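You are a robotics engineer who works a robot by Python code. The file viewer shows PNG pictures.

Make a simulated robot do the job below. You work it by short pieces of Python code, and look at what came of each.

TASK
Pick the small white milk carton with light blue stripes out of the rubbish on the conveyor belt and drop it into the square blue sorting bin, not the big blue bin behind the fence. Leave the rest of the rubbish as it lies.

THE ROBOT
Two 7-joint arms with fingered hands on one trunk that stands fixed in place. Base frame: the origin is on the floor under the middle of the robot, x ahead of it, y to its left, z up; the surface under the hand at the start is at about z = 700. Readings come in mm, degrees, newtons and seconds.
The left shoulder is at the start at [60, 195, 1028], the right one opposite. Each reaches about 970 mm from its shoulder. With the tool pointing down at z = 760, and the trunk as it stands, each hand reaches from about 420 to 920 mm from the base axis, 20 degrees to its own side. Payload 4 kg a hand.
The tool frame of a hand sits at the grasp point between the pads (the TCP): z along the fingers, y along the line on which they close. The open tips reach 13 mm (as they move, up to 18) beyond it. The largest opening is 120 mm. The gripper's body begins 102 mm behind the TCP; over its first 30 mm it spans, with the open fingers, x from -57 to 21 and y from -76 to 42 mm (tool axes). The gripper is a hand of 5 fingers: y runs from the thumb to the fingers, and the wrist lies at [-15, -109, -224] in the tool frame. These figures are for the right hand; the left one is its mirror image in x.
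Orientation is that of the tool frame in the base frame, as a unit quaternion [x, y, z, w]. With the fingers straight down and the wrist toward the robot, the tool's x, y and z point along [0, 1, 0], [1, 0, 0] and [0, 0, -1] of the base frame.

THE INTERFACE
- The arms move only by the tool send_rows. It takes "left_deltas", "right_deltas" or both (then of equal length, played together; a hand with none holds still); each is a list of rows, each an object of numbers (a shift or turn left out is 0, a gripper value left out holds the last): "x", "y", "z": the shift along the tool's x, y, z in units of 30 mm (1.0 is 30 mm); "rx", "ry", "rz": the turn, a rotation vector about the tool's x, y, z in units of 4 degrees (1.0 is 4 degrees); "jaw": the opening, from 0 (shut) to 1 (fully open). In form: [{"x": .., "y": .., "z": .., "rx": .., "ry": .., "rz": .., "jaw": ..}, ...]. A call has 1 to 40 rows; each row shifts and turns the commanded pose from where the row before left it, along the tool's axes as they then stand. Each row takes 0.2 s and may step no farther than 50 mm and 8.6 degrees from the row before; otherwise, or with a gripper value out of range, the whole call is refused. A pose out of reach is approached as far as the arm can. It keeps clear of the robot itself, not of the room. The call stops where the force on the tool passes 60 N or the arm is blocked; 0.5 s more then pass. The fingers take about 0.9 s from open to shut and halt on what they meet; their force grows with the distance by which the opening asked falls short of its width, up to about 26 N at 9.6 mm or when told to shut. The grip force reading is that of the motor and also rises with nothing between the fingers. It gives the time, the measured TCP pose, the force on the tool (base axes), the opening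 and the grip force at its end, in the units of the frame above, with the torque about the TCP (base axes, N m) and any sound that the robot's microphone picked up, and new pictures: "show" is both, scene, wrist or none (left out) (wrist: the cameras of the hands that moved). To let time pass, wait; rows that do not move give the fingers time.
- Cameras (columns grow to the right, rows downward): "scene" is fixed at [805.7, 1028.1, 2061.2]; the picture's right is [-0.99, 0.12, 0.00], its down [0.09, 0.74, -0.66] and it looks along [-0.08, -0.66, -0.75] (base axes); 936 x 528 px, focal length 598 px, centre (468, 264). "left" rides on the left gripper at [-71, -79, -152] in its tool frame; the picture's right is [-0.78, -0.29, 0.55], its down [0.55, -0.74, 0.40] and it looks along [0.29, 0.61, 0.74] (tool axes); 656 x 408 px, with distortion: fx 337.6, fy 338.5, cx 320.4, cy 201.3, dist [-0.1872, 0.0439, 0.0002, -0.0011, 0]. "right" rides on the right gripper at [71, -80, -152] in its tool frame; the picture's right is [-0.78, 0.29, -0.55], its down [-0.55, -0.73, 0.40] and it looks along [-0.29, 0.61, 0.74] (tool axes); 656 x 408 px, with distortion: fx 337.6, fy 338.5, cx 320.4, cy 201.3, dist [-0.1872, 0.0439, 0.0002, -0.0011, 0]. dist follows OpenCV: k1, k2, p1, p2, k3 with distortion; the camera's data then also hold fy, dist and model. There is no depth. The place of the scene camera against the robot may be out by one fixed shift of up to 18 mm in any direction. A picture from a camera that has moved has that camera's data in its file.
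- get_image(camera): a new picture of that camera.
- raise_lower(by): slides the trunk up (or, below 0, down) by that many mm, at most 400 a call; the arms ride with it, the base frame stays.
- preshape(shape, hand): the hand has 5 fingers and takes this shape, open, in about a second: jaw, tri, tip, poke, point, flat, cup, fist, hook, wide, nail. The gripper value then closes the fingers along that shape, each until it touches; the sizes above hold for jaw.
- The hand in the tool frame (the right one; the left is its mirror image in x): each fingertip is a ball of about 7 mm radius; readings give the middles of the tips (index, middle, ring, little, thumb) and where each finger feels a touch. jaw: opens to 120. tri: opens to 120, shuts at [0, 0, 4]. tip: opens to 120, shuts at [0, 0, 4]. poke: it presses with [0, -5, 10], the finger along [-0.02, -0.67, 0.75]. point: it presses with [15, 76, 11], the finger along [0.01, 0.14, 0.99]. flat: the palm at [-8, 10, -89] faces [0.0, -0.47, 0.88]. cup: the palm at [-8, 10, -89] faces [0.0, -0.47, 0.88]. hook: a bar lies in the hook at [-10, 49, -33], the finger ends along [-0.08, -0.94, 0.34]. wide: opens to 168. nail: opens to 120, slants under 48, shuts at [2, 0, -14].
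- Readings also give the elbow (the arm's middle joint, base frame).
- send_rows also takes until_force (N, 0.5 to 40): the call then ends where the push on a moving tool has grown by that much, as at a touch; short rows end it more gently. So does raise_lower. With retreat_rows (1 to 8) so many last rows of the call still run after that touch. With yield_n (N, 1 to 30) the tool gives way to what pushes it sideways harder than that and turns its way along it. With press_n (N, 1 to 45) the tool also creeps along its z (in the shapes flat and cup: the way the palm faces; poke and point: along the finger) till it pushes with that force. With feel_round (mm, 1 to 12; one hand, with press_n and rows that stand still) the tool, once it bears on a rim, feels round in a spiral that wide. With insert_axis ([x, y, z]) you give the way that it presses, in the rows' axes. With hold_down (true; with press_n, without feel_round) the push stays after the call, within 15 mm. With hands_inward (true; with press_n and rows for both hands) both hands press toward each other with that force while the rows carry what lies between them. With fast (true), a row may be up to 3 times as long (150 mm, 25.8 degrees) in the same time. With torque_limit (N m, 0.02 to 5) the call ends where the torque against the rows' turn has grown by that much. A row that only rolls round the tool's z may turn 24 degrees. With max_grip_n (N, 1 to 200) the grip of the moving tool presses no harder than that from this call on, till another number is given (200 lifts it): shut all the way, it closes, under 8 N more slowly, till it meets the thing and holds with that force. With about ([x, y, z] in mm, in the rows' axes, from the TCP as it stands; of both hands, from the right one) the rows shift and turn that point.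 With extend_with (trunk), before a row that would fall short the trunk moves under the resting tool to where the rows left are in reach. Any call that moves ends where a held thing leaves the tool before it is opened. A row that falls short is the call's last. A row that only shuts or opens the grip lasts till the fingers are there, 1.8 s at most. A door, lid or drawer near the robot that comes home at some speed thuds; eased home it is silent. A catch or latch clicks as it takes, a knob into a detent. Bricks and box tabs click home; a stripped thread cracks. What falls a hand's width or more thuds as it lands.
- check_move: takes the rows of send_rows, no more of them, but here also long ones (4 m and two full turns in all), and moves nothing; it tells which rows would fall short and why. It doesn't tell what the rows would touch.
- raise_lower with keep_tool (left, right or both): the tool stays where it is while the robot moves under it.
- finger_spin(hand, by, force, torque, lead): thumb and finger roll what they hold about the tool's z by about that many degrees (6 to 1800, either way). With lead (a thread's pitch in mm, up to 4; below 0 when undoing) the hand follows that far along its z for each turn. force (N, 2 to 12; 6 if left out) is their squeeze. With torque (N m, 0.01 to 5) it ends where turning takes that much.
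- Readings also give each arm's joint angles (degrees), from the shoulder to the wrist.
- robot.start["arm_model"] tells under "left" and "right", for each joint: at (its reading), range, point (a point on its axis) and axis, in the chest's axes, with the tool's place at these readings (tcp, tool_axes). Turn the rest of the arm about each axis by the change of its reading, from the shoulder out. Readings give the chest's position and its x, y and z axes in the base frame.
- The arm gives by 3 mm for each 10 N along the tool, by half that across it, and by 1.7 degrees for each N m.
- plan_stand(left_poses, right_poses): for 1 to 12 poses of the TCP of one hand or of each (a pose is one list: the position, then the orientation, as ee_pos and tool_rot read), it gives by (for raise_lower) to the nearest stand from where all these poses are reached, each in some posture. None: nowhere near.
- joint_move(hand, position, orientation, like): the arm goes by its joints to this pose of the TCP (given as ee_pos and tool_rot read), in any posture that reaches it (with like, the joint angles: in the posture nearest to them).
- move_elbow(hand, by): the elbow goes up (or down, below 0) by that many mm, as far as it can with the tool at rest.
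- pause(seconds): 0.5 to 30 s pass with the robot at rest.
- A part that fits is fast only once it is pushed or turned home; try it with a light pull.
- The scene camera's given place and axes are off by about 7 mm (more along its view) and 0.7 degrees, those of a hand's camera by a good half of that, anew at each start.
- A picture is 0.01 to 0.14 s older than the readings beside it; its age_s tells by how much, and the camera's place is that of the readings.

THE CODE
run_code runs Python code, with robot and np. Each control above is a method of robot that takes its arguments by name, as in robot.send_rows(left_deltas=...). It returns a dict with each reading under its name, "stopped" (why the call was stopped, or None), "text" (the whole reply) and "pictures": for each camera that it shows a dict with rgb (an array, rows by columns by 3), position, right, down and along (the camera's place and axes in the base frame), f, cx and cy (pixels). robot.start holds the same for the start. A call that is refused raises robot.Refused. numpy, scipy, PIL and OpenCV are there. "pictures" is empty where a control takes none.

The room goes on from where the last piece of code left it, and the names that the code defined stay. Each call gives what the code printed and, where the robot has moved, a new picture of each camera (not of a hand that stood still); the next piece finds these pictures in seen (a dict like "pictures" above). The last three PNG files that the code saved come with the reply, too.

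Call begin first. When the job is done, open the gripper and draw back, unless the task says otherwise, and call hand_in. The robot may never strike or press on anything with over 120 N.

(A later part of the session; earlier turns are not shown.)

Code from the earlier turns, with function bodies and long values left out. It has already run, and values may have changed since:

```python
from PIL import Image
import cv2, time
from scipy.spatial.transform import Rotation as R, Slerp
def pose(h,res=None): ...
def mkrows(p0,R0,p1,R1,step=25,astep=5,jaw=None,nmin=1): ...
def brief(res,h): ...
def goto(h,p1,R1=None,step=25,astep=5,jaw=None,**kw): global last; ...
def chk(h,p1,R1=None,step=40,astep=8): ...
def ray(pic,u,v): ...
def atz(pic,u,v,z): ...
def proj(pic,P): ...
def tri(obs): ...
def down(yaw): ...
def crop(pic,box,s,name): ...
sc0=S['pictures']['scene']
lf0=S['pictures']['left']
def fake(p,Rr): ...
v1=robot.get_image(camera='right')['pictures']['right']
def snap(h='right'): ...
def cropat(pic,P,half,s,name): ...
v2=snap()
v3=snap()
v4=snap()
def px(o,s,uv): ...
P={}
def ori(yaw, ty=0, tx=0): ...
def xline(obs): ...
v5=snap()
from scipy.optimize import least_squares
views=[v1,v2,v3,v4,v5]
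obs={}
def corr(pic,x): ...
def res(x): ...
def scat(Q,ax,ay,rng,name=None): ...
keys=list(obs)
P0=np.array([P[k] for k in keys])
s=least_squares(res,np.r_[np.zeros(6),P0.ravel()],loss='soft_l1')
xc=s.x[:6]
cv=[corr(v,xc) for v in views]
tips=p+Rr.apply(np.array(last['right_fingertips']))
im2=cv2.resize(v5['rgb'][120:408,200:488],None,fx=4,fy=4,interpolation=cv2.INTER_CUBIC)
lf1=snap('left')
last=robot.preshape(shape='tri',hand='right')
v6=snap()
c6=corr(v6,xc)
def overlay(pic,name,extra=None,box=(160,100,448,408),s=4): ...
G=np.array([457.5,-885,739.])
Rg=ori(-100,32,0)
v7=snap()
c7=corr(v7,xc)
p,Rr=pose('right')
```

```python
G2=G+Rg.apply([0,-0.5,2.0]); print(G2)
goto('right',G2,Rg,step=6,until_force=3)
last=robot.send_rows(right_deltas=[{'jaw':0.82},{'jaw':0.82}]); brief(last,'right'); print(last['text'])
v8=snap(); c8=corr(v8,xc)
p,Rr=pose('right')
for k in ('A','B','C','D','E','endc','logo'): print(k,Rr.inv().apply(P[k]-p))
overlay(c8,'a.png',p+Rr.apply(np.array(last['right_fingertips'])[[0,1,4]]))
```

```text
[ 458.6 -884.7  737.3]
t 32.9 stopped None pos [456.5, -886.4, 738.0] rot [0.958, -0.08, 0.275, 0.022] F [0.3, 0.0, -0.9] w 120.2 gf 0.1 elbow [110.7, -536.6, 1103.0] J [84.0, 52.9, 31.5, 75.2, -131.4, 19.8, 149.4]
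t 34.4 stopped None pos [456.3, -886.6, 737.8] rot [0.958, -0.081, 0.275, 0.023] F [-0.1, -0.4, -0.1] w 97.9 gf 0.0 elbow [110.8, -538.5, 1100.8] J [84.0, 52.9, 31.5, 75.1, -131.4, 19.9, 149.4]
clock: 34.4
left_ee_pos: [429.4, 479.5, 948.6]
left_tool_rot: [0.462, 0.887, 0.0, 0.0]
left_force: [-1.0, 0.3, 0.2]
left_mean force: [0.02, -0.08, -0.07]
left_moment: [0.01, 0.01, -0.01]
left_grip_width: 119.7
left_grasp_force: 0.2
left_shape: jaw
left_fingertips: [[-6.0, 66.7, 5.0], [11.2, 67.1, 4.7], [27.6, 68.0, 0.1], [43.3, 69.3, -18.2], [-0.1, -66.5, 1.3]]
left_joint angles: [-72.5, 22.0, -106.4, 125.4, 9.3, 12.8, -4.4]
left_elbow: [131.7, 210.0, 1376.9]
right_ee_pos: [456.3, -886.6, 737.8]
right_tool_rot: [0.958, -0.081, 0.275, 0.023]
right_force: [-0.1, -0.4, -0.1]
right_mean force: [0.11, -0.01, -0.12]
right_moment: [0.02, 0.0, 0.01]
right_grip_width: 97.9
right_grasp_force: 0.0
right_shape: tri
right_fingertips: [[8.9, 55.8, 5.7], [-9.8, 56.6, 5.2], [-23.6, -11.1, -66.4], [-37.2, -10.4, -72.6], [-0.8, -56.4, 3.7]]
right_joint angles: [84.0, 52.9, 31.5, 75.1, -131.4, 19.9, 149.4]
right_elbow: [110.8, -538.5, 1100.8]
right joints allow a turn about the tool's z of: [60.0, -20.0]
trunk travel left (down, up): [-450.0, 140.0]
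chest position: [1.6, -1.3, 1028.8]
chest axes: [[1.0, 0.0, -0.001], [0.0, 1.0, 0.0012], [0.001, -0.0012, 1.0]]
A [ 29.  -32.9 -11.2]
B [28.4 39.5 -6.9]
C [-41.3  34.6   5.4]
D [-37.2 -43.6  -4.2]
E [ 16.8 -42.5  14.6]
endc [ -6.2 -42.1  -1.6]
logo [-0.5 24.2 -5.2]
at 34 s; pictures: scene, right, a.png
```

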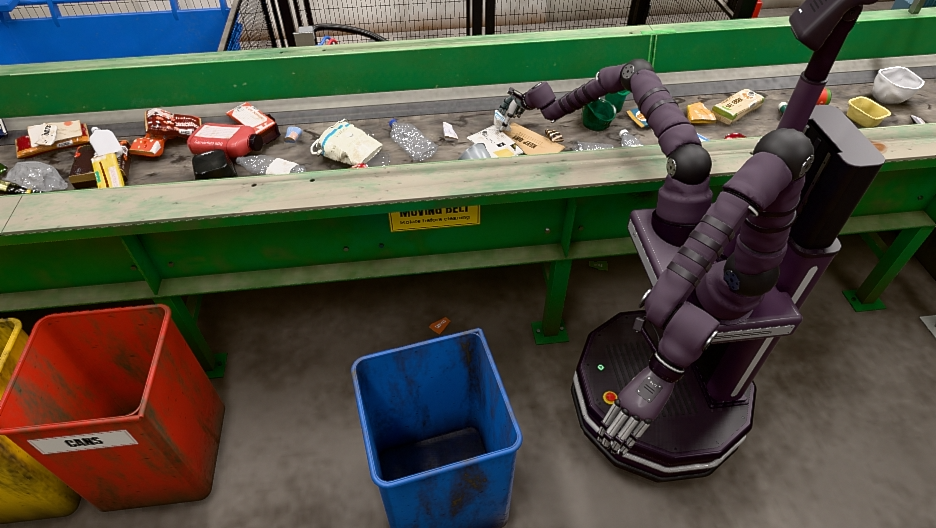

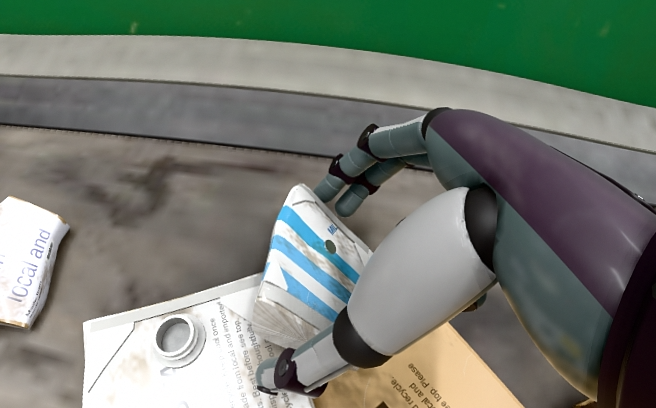

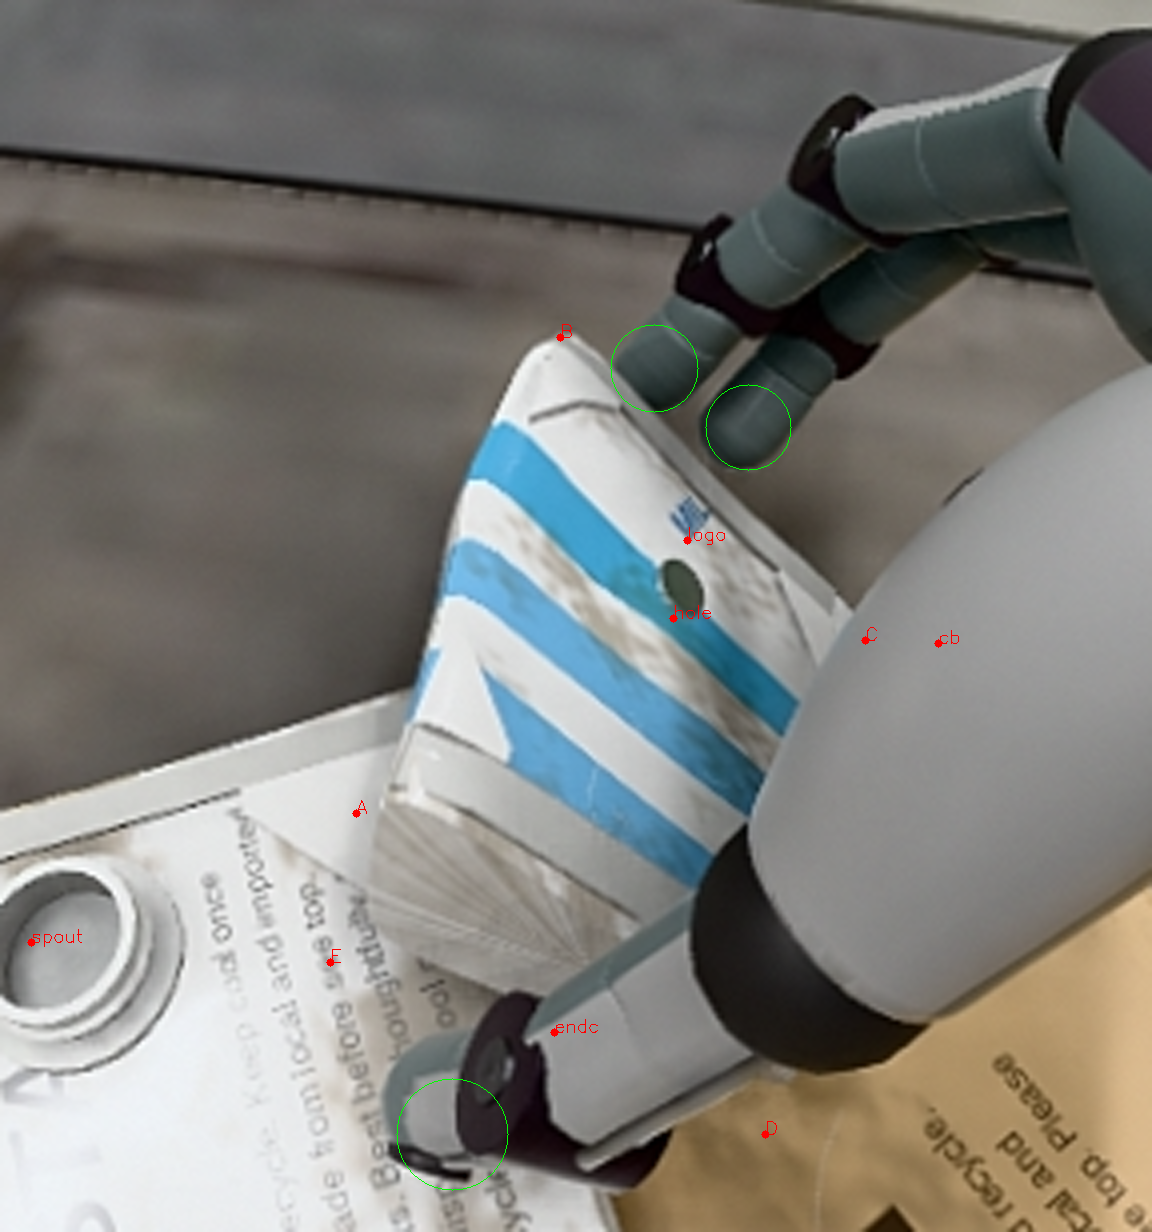

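```python
views=[v1,v2,v3,v4,v5,v6,v7,v8]
add={5:{'B':(345,558),'logo':(435,700),'hole':(417,760),'cb':(657,763),'C':(588,768),'s1top':(238,838),'s1bot':(440,990),'crease':(108,888)},
6:{'B':(492,438),'logo':(603,612),'hole':(587,681),'C':(768,695),'s1top':(385,768),'crease':(222,862),'spout':(45,965)},
7:{'B':(565,330),'logo':(692,515),'hole':(682,585),'s1top':(480,665),'crease':(245,820),'spout':(68,940),'endc':(592,970)}}
for i,d in add.items():
    for k,uv in d.items(): obs[k].append((i,*px((160,100),4,uv)))
P0=np.array([P[k] for k in keys])
s=least_squares(res,np.r_[np.zeros(6),P0.ravel()],loss='soft_l1')
xc=s.x[:6]; print(np.round(xc,2).tolist(), np.sqrt(np.mean(s.fun**2)))
cv=[corr(v,xc) for v in views]
p,Rr=pose('right')
for k in keys:
    P[k],e=tri([(cv[i],u,v) for i,u,v in obs[k]]); print(k,P[k],'tool',Rr.inv().apply(P[k]-p),np.abs(e).max(),e[-1])
overlay(cv[7],'a.png',p+Rr.apply(np.array(last['right_fingertips'])[[0,1,4]]))
```

```text
[-0.17, 0.79, 0.1, -4.17, 2.55, 7.66] 2.087387567624726
A [ 479.9 -857.   760.4] tool [ 27.5 -33.1  -9.4] 2.9 [-2.1 -2.7]
B [ 469.6 -928.9  756.6] tool [27.2 39.5 -5.2] 2.0 [2.  0.7]
C [ 418.7 -915.   709.3] tool [-42.5  34.3   7. ] 1.3 [ 1.3 -0.7]
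D [ 429.8 -837.8  719.4] tool [-38.9 -43.7  -2.6] 0.6 [-0.1  0.2]
E [ 484.8 -848.1  732.2] tool [ 15.4 -42.7  16.2] 1.0 [0.1 0.2]
logo [ 449.  -910.2  740. ] tool [-1.5 24.5 -3.6] 3.9 [1.5 3.9]
hole [ 449.7 -897.2  741.2] tool [-2.3 11.5 -5.4] 5.4 [0.7 5.4]
spout [ 526.5 -846.8  719.2] tool [ 43.2 -51.   48.9] 3.7 [-3.7 -1.4]
cb [ 404.9 -919.9  703.3] tool [-56.5  41.5   5.4] 0.9 [-0.1 -0.4]
s1top [ 471.6 -869.7  762.7] tool [ 23.6 -19.2 -14.6] 7.9 [-1.1  7.9]
s1bot [ 438.5 -857.5  735.3] tool [-20.3 -25.7  -9.8] 0.7 [-0.1 -0.3]
s3bot [ 429.1 -882.4  721.6] tool [-32.    0.5  -0.9] 0.7 [ 0.7 -0.3]
s2top [ 478.8 -885.8  759. ] tool [29.9 -4.6 -6.3] 1.0 [ 1.  -0.2]
Ytip [ 430.5 -816.4  706.9] tool [-47.9 -64.8   6.5] 0.4 [-0.4  0.1]
endc [ 455.1 -847.9  729.1] tool [-11.2 -37.9   3.3] 7.0 [-0.1  7. ]
custcorner [ 593.4 -844.8  705.2] tool [ 91.3 -64.2  95.7] 0.8 [-0.1 -0.2]
crease [ 508.4 -872.1  713.2] tool [ 28.4 -23.   46.9] 5.1 [-0.7 -5.1]
cbfar [ 241.  -744.7  703. ] tool [-218.6 -103.8  -95.7] 1.3 [ 0.9 -1.3]
at 34 s; pictures: a.png
```

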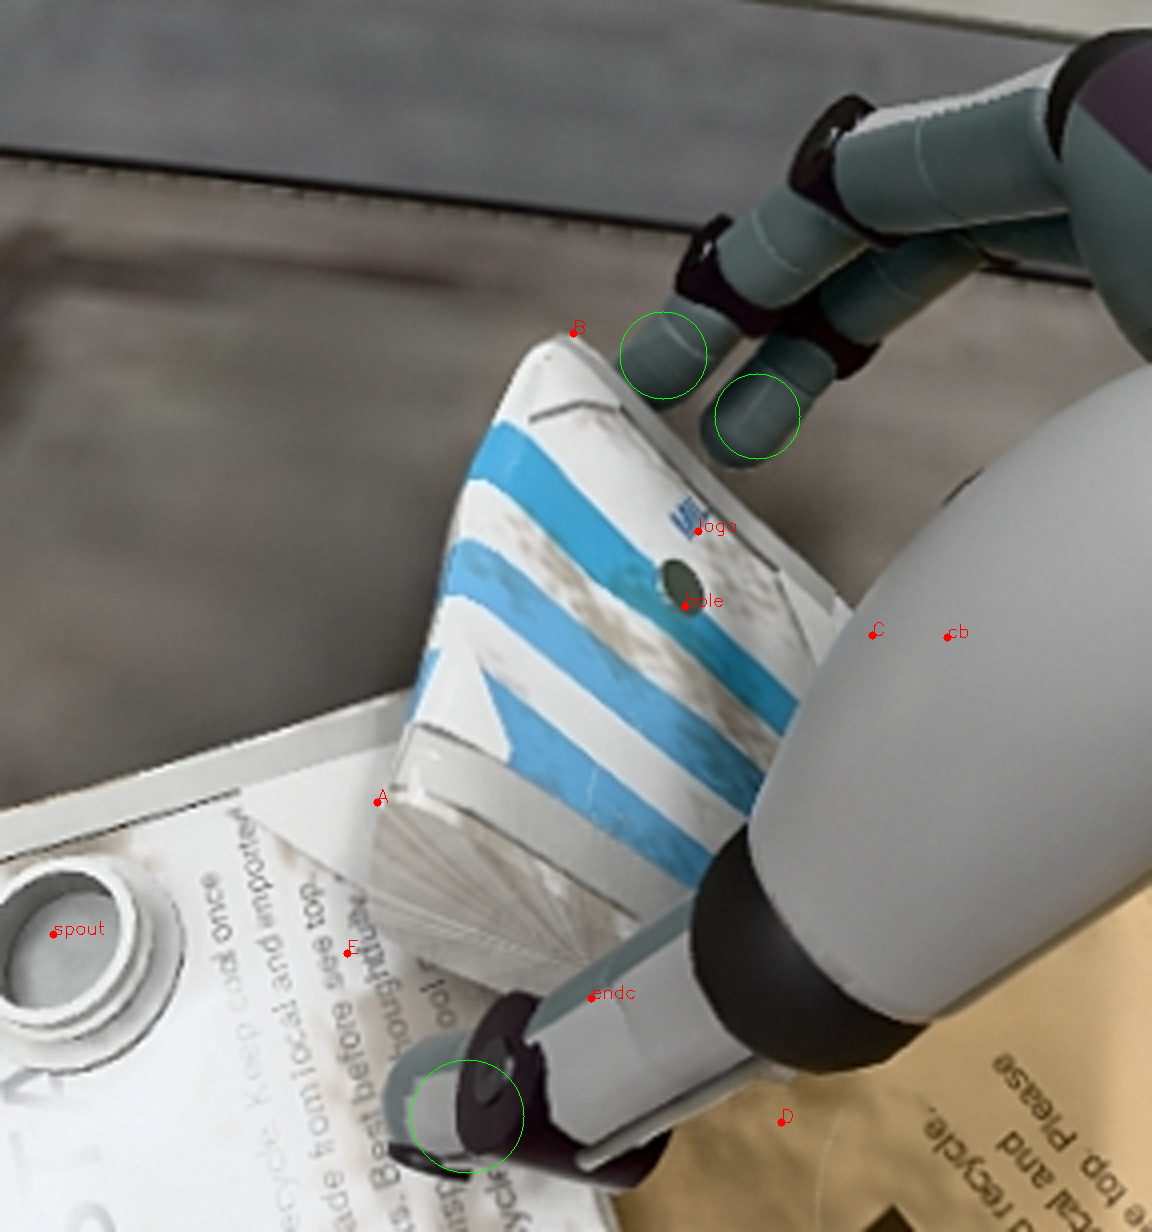

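```python
cart=['B','logo','hole','s1top','endc']
o8={k:[o for o in obs[k] if o[0]==7][0] for k in cart}
for k in cart: obs[k]=[o for o in obs[k] if o[0]!=7]
s=least_squares(res,np.r_[np.zeros(6),P0.ravel()],loss='soft_l1')
xc=s.x[:6]; print(np.round(xc,2).tolist(), np.sqrt(np.mean(s.fun**2)))
cv=[corr(v,xc) for v in views]
for k in keys:
    P[k],e=tri([(cv[i],u,v) for i,u,v in obs[k]]); print(k,P[k],np.abs(e).max(),e[-2:])
for k in cart: print(k,np.array(o8[k][1:])-proj(cv[7],P[k])[0])
c0=np.array([455,-885,730.])
def mv(x,q): return c0+R.from_rotvec(np.radians(x[:3])).apply(q-c0)+x[3:]
def r2(x): return np.r_[np.concatenate([proj(cv[7],mv(x,P[k]))[0]-o8[k][1:] for k in cart]),x[:3]/6,x[3:]/3]
t=least_squares(r2,np.zeros(6)); print(t.x,t.fun)
for k in ('A','B','C','D','E','endc'): print(k,Rr.inv().apply(mv(t.x,P[k])-p))
v9=snap()
Image.fromarray(np.hstack([cv2.resize(v['rgb'][150:408,150:420],None,fx=3,fy=3,interpolation=cv2.INTER_CUBIC) for v in (v7,v9)])).save('a.png')
```

```text
[-0.47, 0.79, -0.1, -3.89, 0.51, 6.63] 1.219596055381612
A [ 479.7 -856.9  760.4] 2.9 [array([-2.9, -1.3]), array([-2.1, -2.8])]
B [ 469.3 -929.1  756.6] 1.8 [array([-0.5, -0.1]), array([-0. , -0.3])]
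C [ 418.1 -915.2  709.2] 1.2 [array([ 0.9, -1.2]), array([1.2, 0. ])]
D [ 429.3 -837.5  719.4] 0.5 [array([-0.1, -0.5]), array([-0.1, -0.2])]
E [ 484.5 -847.9  731.9] 1.1 [array([ 0.7, -0. ]), array([ 0.1, -0. ])]
logo [ 448.5 -910.1  739.9] 0.5 [array([0.2, 0.4]), array([0.5, 0.3])]
hole [ 449.2 -897.   740.7] 1.0 [array([0.3, 0.6]), array([0.6, 1. ])]
spout [ 526.5 -846.8  718.7] 3.0 [array([-1.6,  1.1]), array([-3. , -0.5])]
cb [ 404.2 -920.   703. ] 1.0 [array([-0.1, -0.3]), array([-0., -0.])]
s1top [ 471.5 -869.5  762.1] 2.3 [array([1. , 1.1]), array([1.6, 2.3])]
s1bot [ 438.1 -857.5  735.4] 0.6 [array([-0.2, -0.3]), array([-0.2, -0.1])]
s3bot [ 428.5 -882.4  721.6] 0.6 [array([0.2, 0.1]), array([ 0.6, -0.2])]
s2top [ 478.6 -885.7  758.9] 0.9 [array([-0.2,  0.1]), array([ 0.9, -0.1])]
Ytip [ 430.  -816.2  706.9] 0.6 [array([-0.3,  0.6]), array([-0.6,  0.1])]
endc [ 456.2 -843.8  732.9] 0.4 [array([ 0.2, -0.3]), array([0.1, 0.4])]
custcorner [ 593.5 -844.9  703.7] 0.7 [array([-0.1, -0.7]), array([-0.2, -0.1])]
crease [ 508.3 -872.2  712.9] 4.6 [array([-4.6, -3.5]), array([-0.5, -4.2])]
cbfar [ 239.9 -744.2  703.6] 1.1 [array([0.2, 0.7]), array([ 0.8, -1.1])]
B [-2.3 -2.6]
logo [-1.7 -6. ]
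hole [-0.7 -8. ]
s1top [  1.6 -11.1]
endc [  4.7 -14.4]
[ 2.7  2.6  1.9 -0.1 -6.9 -4. ] [-0.1 -0.   0.1 -0.5 -0.  -0.1  0.1 -0.6 -0.2  1.4  0.4  0.4  0.3 -0.
 -2.3 -1.3]
A [ 26.7 -25.9  -5.5]
B [26.5 46.8  2.3]
C [-44.   41.7  10.5]
D [-40.3 -36.2  -2.8]
E [ 12.9 -36.7  19.2]
endc [ -9.9 -35.    2.1]
at 34 s; pictures: a.png
```

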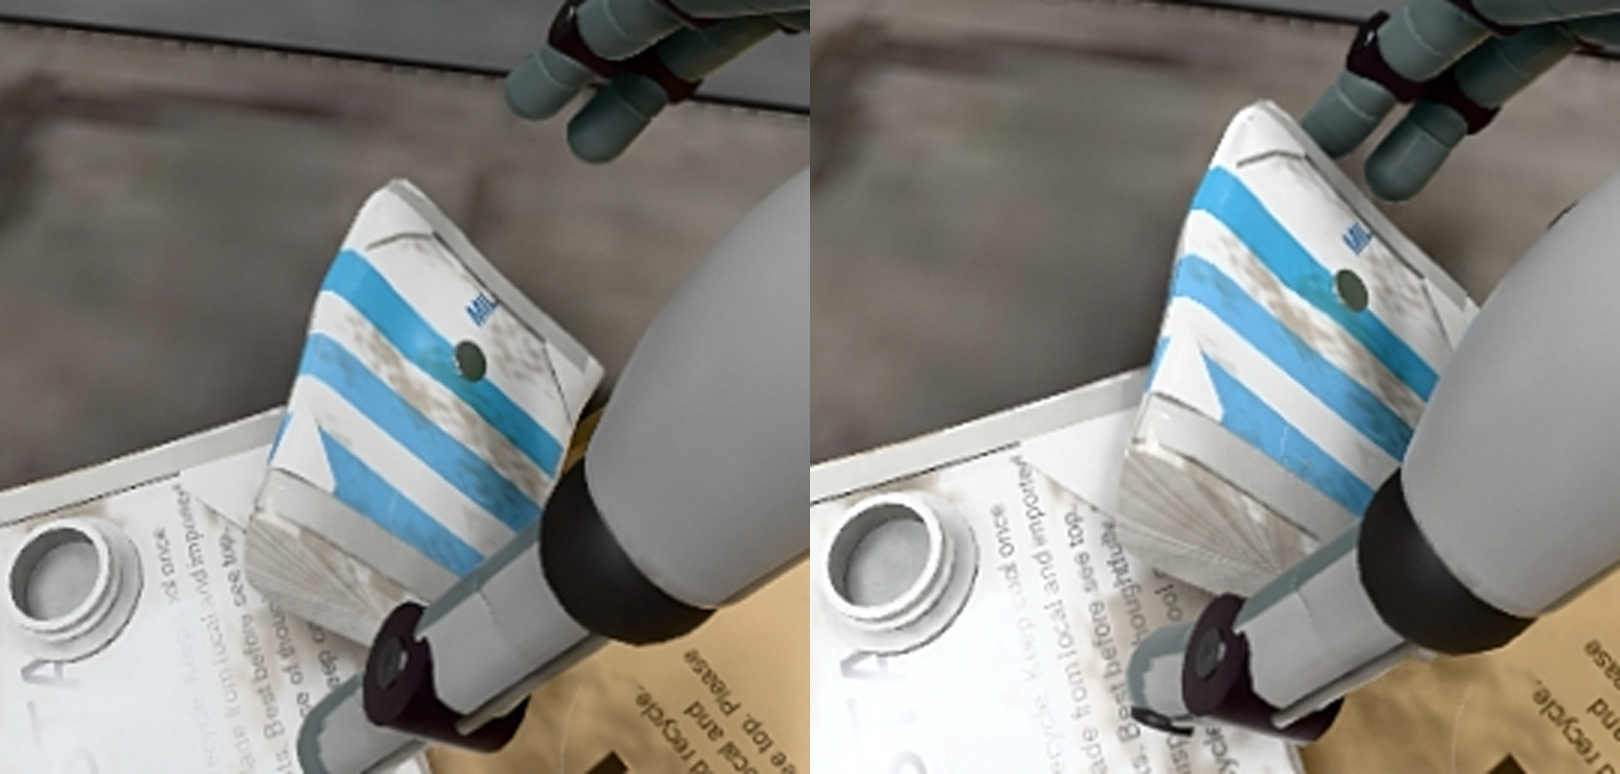

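```python
last=robot.send_rows(right_deltas=[dict(y=0.5/30,z=1.25/30,rx=1.25/4)]*2,until_force=3); brief(last,'right')
last=robot.send_rows(right_deltas=[{'jaw':0.0},{},{}],max_grip_n=7); brief(last,'right')
print([l for l in last['text'].split('\n') if l.startswith('right') or 'sound' in l])
v10=snap(); crop(v10,(150,120,450,408),4,'a.png')
```

```text
t 35.5 stopped None pos [458.6, -886.2, 737.1] rot [0.958, -0.078, 0.276, 0.001] F [-1.0, 0.4, 0.2] w 97.8 gf 0.2 elbow [121.2, -537.3, 1104.3] J [81.8, 52.5, 28.3, 73.5, -124.0, 16.2, 144.5]
t 37.5 stopped None pos [458.5, -886.4, 737.2] rot [0.958, -0.077, 0.276, 0.002] F [-0.8, 0.2, 0.1] w 77.2 gf 6.8 elbow [121.2, -537.3, 1104.3] J [81.8, 52.5, 28.2, 73.5, -124.0, 16.2, 144.4]
['right_ee_pos: [458.5, -886.4, 737.2]', 'right_tool_rot: [0.958, -0.077, 0.276, 0.002]', 'right_force: [-0.8, 0.2, 0.1]', 'right_mean force: [0.13, -0.08, 0.27]', 'right_moment: [0.03, 0.03, 0.03]', 'right_grip_width: 77.2', 'right_grasp_force: 6.8', 'right_shape: tri', 'right_fingertips: [[9.4, 43.1, 4.5], [-7.5, 44.4, 4.7], [-24.5, -8.8, -72.7], [-37.1, -9.0, -79.0], [0.4, -47.0, 4.2]]', 'right_touch: [[8.8, 37.9, 3.4], [-8.9, 37.7, 4.0], -, -, [-0.9, -40.4, 4.5]]', 'right_joint angles: [81.8, 52.5, 28.2, 73.5, -124.0, 16.2, 144.4]', 'right_elbow: [121.2, -537.3, 1104.3]', "right joints allow a turn about the tool's z of: [50.0, -80.0]"]
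at 38 s; pictures: scene, right, a.png
```

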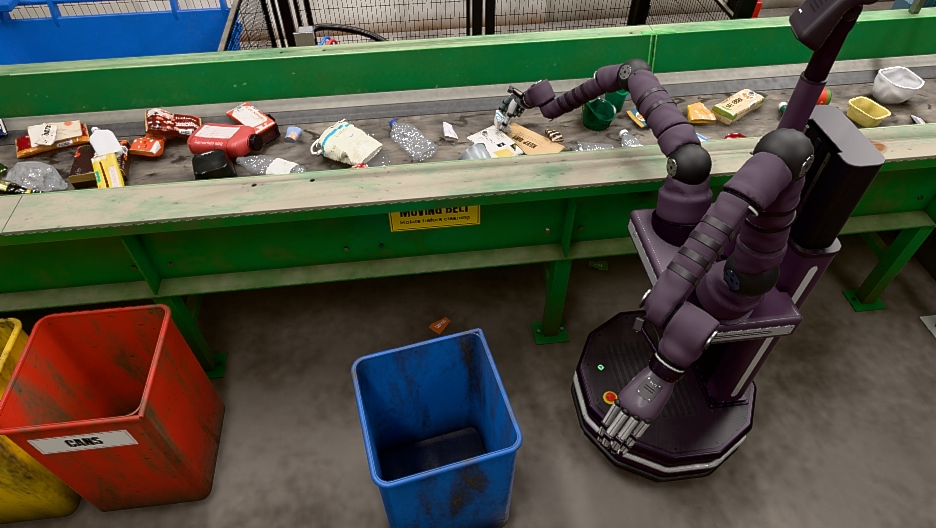

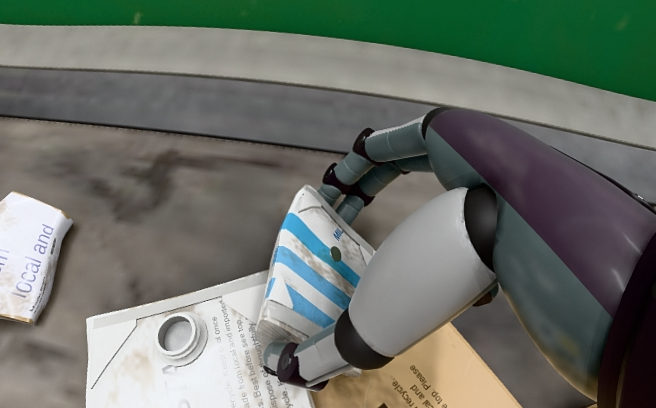

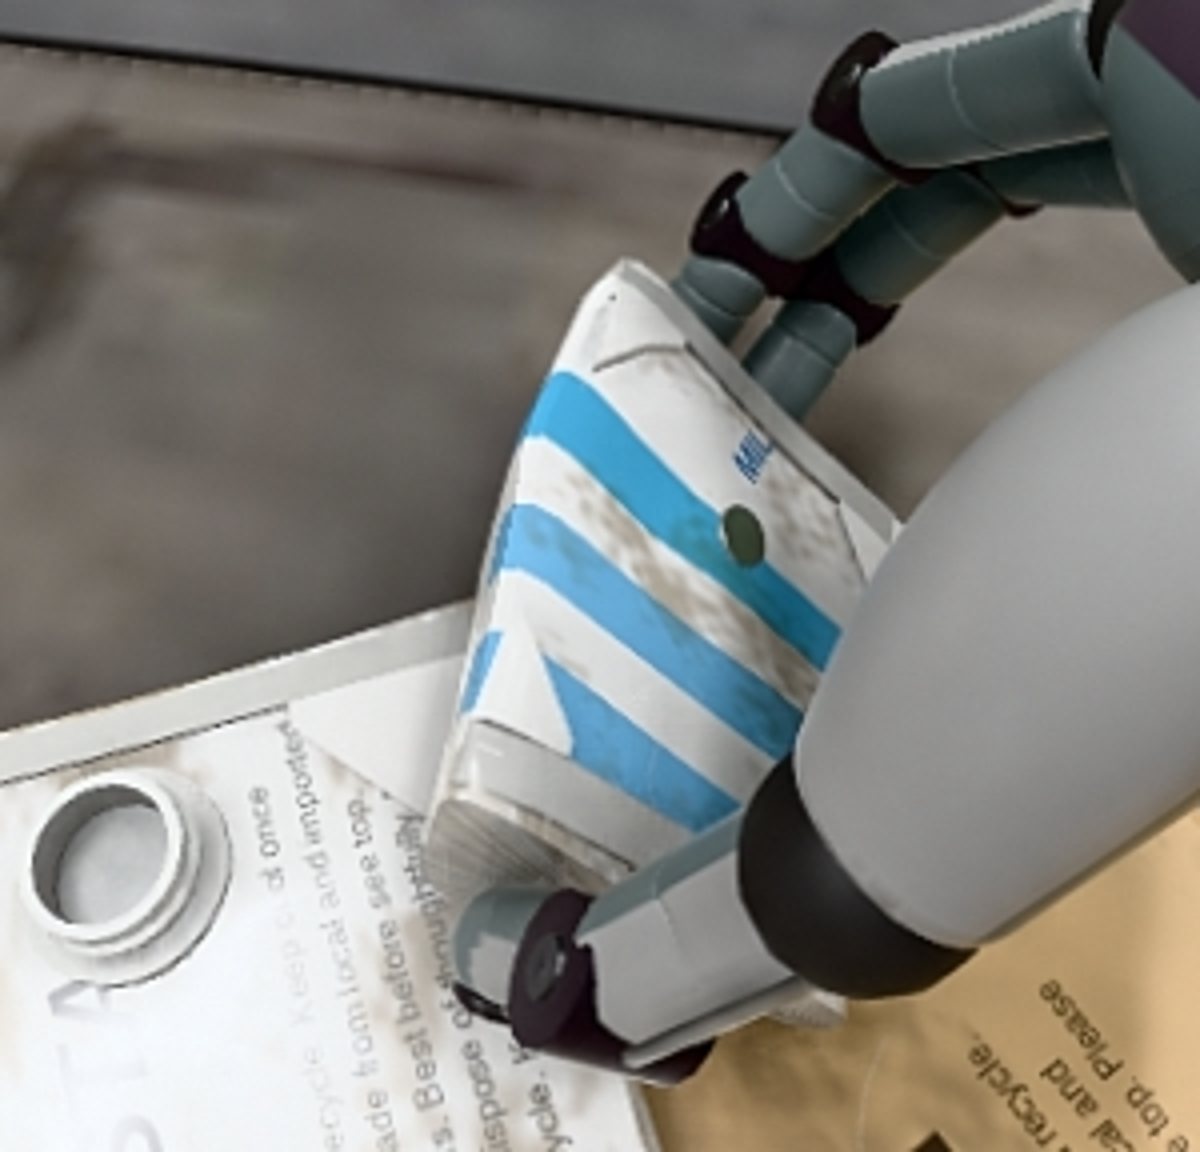

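```python
def hold(): print([l for l in last['text'].split('\n') if l.startswith(('right_touch','right_fingert','right_grip','right_grasp')) or 'sound' in l or 'heard' in l])
p,Rr=pose('right')
goto('right',p+[0,0,50],step=6); hold()
v11=snap(); crop(v11,(150,120,450,408),4,'a.png')
```

```text
t 39.8 stopped None pos [457.7, -886.1, 784.3] rot [0.958, -0.077, 0.276, 0.002] F [-1.2, 0.2, -0.5] w 75.7 gf 7.5 elbow [123.7, -522.9, 1146.1] J [79.8, 45.8, 25.7, 76.8, -113.5, 15.3, 138.3]
['right_grip_width: 75.7', 'right_grasp_force: 7.5', 'right_fingertips: [[7.7, 43.6, 5.5], [-7.4, 42.4, 3.4], [-24.2, -6.4, -78.8], [-37.8, -7.4, -83.8], [0.4, -47.0, 4.2]]', 'right_touch: [[8.1, 38.2, 3.8], [-7.3, 38.1, 4.1], -, -, [-0.2, -42.3, 4.4]]']
at 40 s; pictures: scene, right, a.png
```

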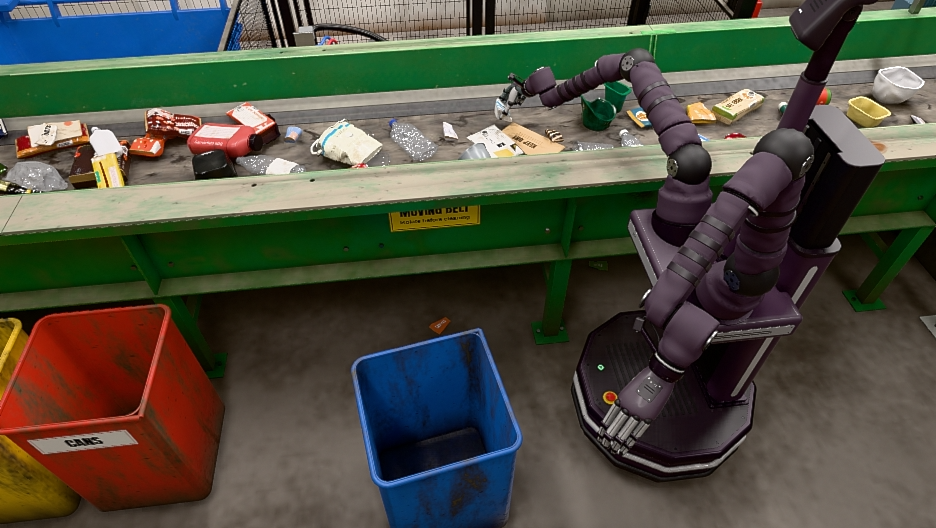

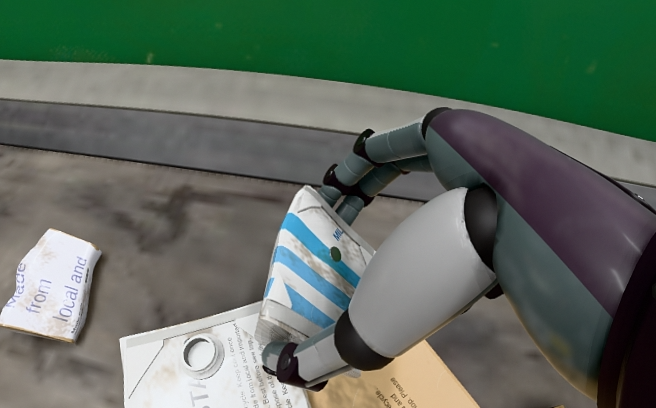

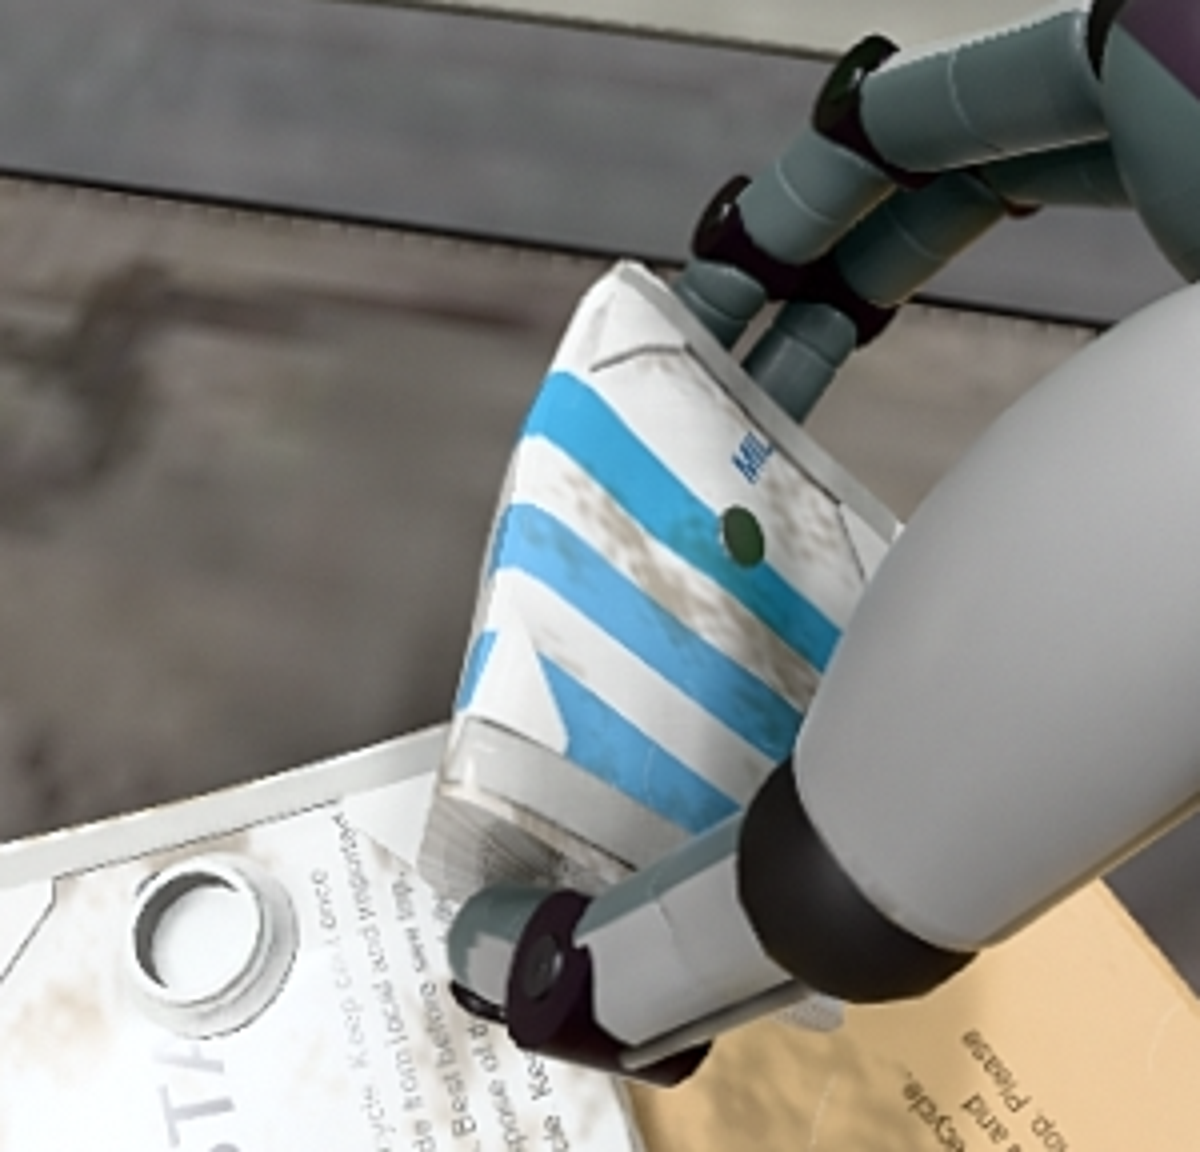

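```python
print(tri([(sc0,379,486),(lf1,513,43)]))
print(tri([(sc0,521,441),(lf1,563,216)]))
for z in (580,):
    print([atz(lf1,*uv,z) for uv in((513,43),(563,216))],[atz(lf0,*uv,z) for uv in((334,157),(447,295))])
W=[([457,-865,900],ori(-98,30,0)),([480,-740,1010],ori(-75,15,5)),([620,-450,1010],ori(-35,5,5)),([720,-100,1000],ori(10,0,10)),([775,185,880],ori(22,0,18)),([790,195,620],ori(22,0,18))]
p,Rr=pose('right'); rows=[]
for q,Q in W:
    rows+=mkrows(p,Rr,q,Q,80,15); p,Rr=np.array(q,float),Q
print(len(rows)); print(robot.check_move(right_deltas=rows)['text'])
```

```text
(array([962.8, 416.8, 578.2]), [array([-2.2, -4.3]), array([-4.6,  4.3])])
(array([592.9, 356. , 600.7]), [array([-2.2, -2.5]), array([-4.8,  3.9])])
[array([970.4, 407.1, 580. ]), array([606.6, 348.5, 580. ])] [array([1037.1,   40.6,  580. ]), array([669.5, -24.5, 580. ])]
23
every row is in reach
right fingertips at the last pose, as now bent (base frame): [[826.0, 219.0, 630.0], [832.0, 204.0, 631.0], [771.0, 162.0, 695.0], [774.0, 148.0, 699.0], [750.0, 179.0, 603.0]]
at 40 s; pictures: scene
```

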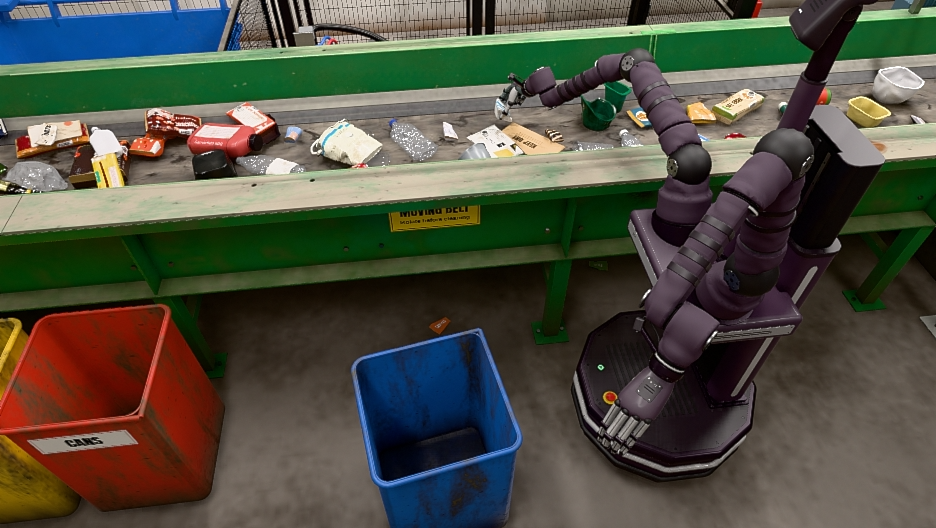

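```python
for q,Q in W[:2]:
    goto('right',q,Q,step=14,astep=2.5); hold()
    if last['stopped']: break
```

```text
t 42.2 stopped None pos [455.9, -867.1, 900.9] rot [0.964, -0.067, 0.257, 0.018] F [0.0, 0.2, -0.1] w 75.7 gf 7.3 elbow [125.5, -480.1, 1226.1] J [76.4, 31.0, 25.4, 84.2, -90.4, 19.4, 119.4]
['right_grip_width: 75.7', 'right_grasp_force: 7.3', 'right_fingertips: [[7.7, 43.6, 5.5], [-7.4, 42.4, 3.4], [-24.2, -6.4, -78.8], [-37.8, -7.4, -83.8], [0.4, -47.0, 4.2]]', 'right_touch: [[8.5, 38.3, 4.0], [-8.5, 38.5, 4.2], -, -, [0.6, -42.3, 5.2]]']
t 45.4 stopped None pos [481.1, -739.5, 1010.1] rot [0.983, 0.123, 0.138, 0.025] F [0.4, 0.0, -1.2] w 75.7 gf 6.6 elbow [109.8, -402.7, 1312.0] J [75.4, 12.5, 36.2, 97.2, -70.3, 28.0, 84.3]
['right_grip_width: 75.7', 'right_grasp_force: 6.6', 'right_fingertips: [[7.7, 43.6, 5.5], [-7.4, 42.4, 3.4], [-24.2, -6.4, -78.8], [-37.8, -7.4, -83.8], [0.4, -47.0, 4.2]]', 'right_touch: [[8.1, 37.6, 4.3], [-8.0, 37.4, 4.6], -, -, [-0.4, -42.3, 4.7]]']
at 45 s; pictures: scene, right
```

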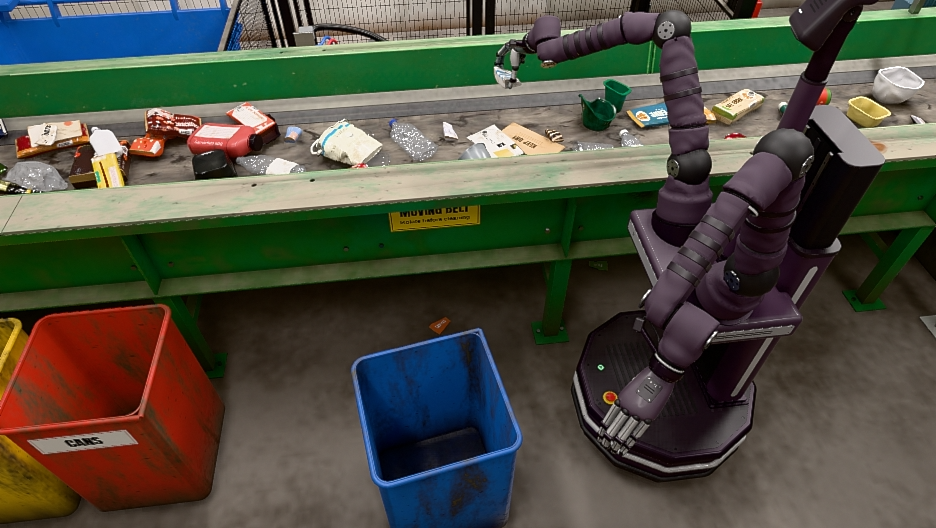

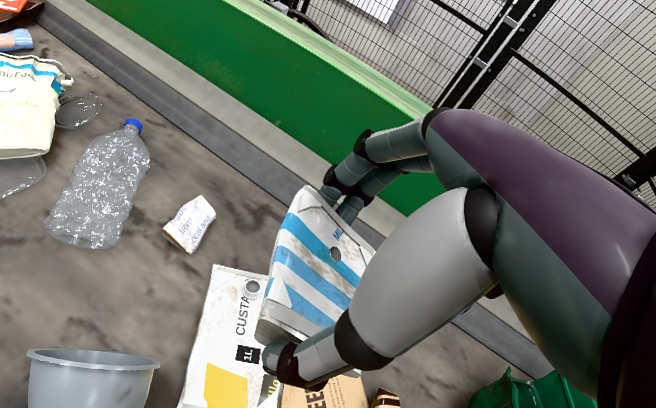

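```python
for q,Q in W[2:5]:
    goto('right',q,Q,step=20,astep=2.5); hold()
    if last['stopped']: break
```

```text
t 50.1 stopped None pos [620.6, -448.0, 1010.5] rot [0.888, 0.457, 0.058, 0.021] F [0.2, -0.6, -0.5] w 75.7 gf 7.1 elbow [139.5, -381.7, 1320.1] J [58.2, 13.4, 49.9, 110.5, -80.2, 35.1, 76.7]
['right_grip_width: 75.7', 'right_grasp_force: 7.1', 'right_fingertips: [[8.7, 43.7, 5.2], [-7.4, 42.4, 3.4], [-24.2, -6.4, -78.8], [-37.8, -7.4, -83.8], [0.4, -47.0, 4.2]]', 'right_touch: [[8.9, 37.9, 5.2], [-8.2, 37.4, 3.7], -, -, [-0.3, -41.2, 4.7]]']
t 54.6 stopped None pos [717.1, -97.7, 999.2] rot [0.639, 0.764, 0.067, 0.056] F [-0.3, 0.1, 0.2] w 75.7 gf 6.6 elbow [279.8, -359.8, 1251.1] J [26.6, 37.7, 53.5, 104.1, -96.2, 40.4, 65.4]
['right_grip_width: 75.7', 'right_grasp_force: 6.6', 'right_fingertips: [[8.7, 43.7, 5.2], [-7.4, 42.4, 3.4], [-24.2, -6.4, -78.8], [-37.8, -7.4, -83.8], [0.4, -47.0, 4.2]]', 'right_touch: [[9.2, 37.7, 4.9], [-7.4, 37.9, 4.5], -, -, [-0.5, -41.0, 4.8]]']
t 58.4 stopped None pos [775.2, 184.3, 883.3] rot [0.553, 0.819, 0.131, 0.087] F [0.4, 0.1, 0.0] w 75.7 gf 7.6 elbow [402.5, -189.9, 1116.9] J [-1.7, 72.8, 43.4, 76.9, -125.7, 40.3, 79.6]
['right_grip_width: 75.7', 'right_grasp_force: 7.6', 'right_fingertips: [[8.7, 43.7, 5.2], [-7.4, 42.4, 3.4], [-24.2, -6.4, -78.8], [-37.8, -7.4, -83.8], [0.4, -47.0, 4.2]]', 'right_touch: [[9.8, 37.5, 5.1], [-8.6, 37.7, 3.9], -, -, [-0.5, -40.5, 4.6]]']
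at 58 s; pictures: scene, right
```

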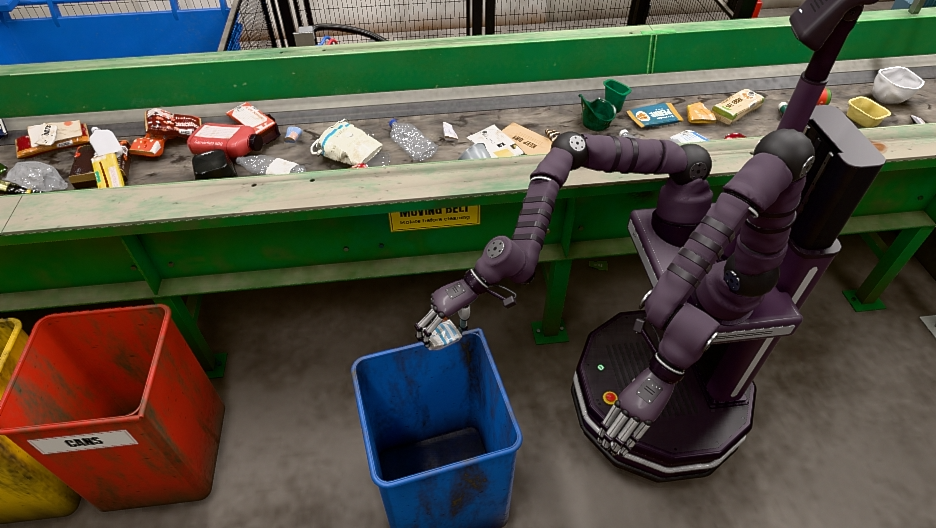

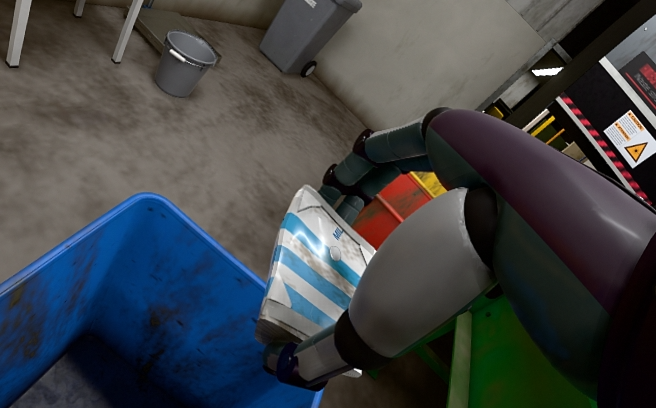

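```python
sc=seen['scene']; crop(sc,(600,85,780,165),8,'a.png')
print('rail outer',atz(sc,400,196,875))
goto('right',[785,192,750],ori(22,0,18),step=20); hold()
```

```text
rail outer [ 848.2 -309.   875. ]
t 60.8 stopped None pos [785.1, 192.7, 750.4] rot [0.553, 0.818, 0.131, 0.086] F [0.1, 0.2, -0.8] w 75.7 gf 7.0 elbow [414.0, -163.4, 1029.6] J [-0.6, 87.1, 38.9, 67.4, -141.3, 35.1, 88.9]
['right_grip_width: 75.7', 'right_grasp_force: 7.0', 'right_fingertips: [[8.7, 43.7, 5.2], [-7.4, 42.4, 3.4], [-24.2, -6.4, -78.8], [-37.8, -7.4, -83.8], [0.4, -47.0, 4.2]]', 'right_touch: [[9.1, 38.9, 4.8], [-7.7, 38.1, 4.0], -, -, [-0.8, -41.2, 5.1]]']
at 61 s; pictures: scene, right, a.png
```

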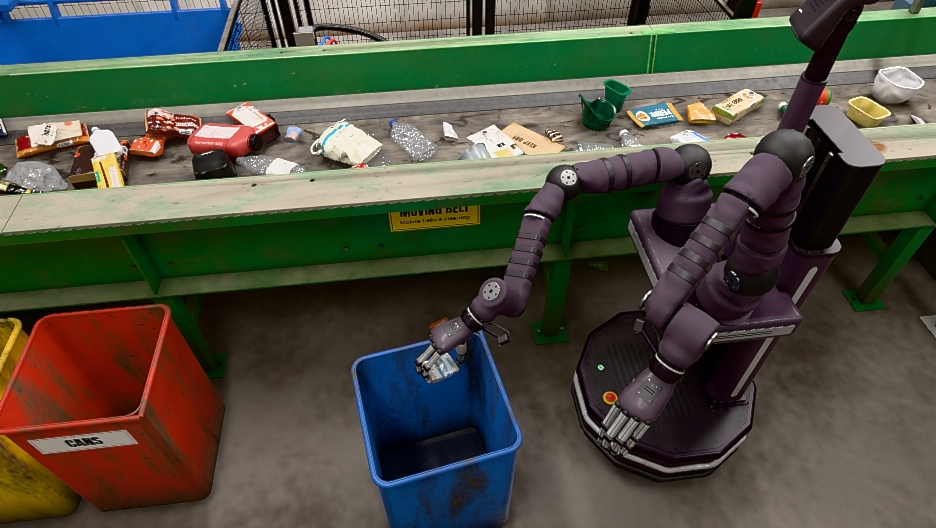

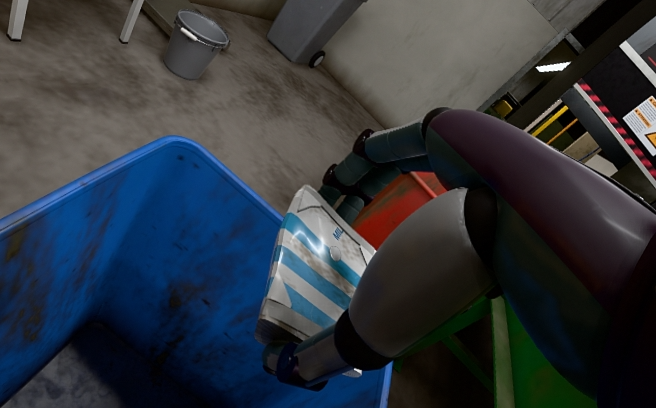

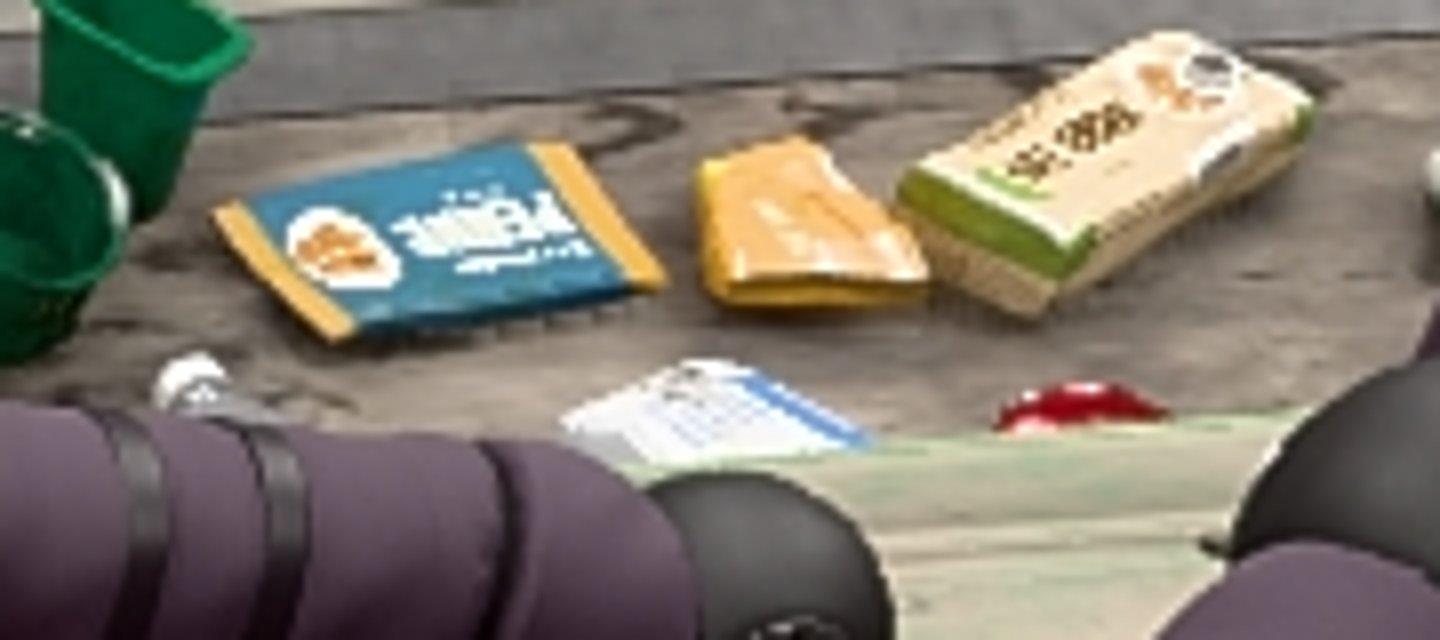

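```python
chk('right',[795,195,590],ori(22,0,20))
goto('right',[795,195,590],ori(22,0,20),step=16); hold()
```

```text
every row is in reach
right fingertips at the last pose, as now bent (base frame): [[831.0, 218.0, 598.0], [837.0, 202.0, 599.0], [774.0, 159.0, 660.0], [777.0, 145.0, 665.0], [756.0, 177.0, 568.0]]
t 63.6 stopped None pos [794.9, 193.0, 586.3] rot [0.55, 0.817, 0.139, 0.098] F [0.1, -0.1, 0.1] w 75.7 gf 6.5 elbow [383.1, -108.7, 901.9] J [-3.0, 109.7, 34.7, 37.9, -159.3, 21.6, 100.3]
['right_grip_width: 75.7', 'right_grasp_force: 6.5', 'right_fingertips: [[8.7, 43.7, 5.2], [-7.4, 42.4, 3.4], [-24.2, -6.4, -78.8], [-37.8, -7.4, -83.8], [0.4, -47.0, 4.2]]', 'right_touch: [[9.4, 38.4, 4.7], [-8.8, 38.2, 4.5], -, -, [0.3, -40.6, 4.8]]']
at 64 s; pictures: scene, right
```

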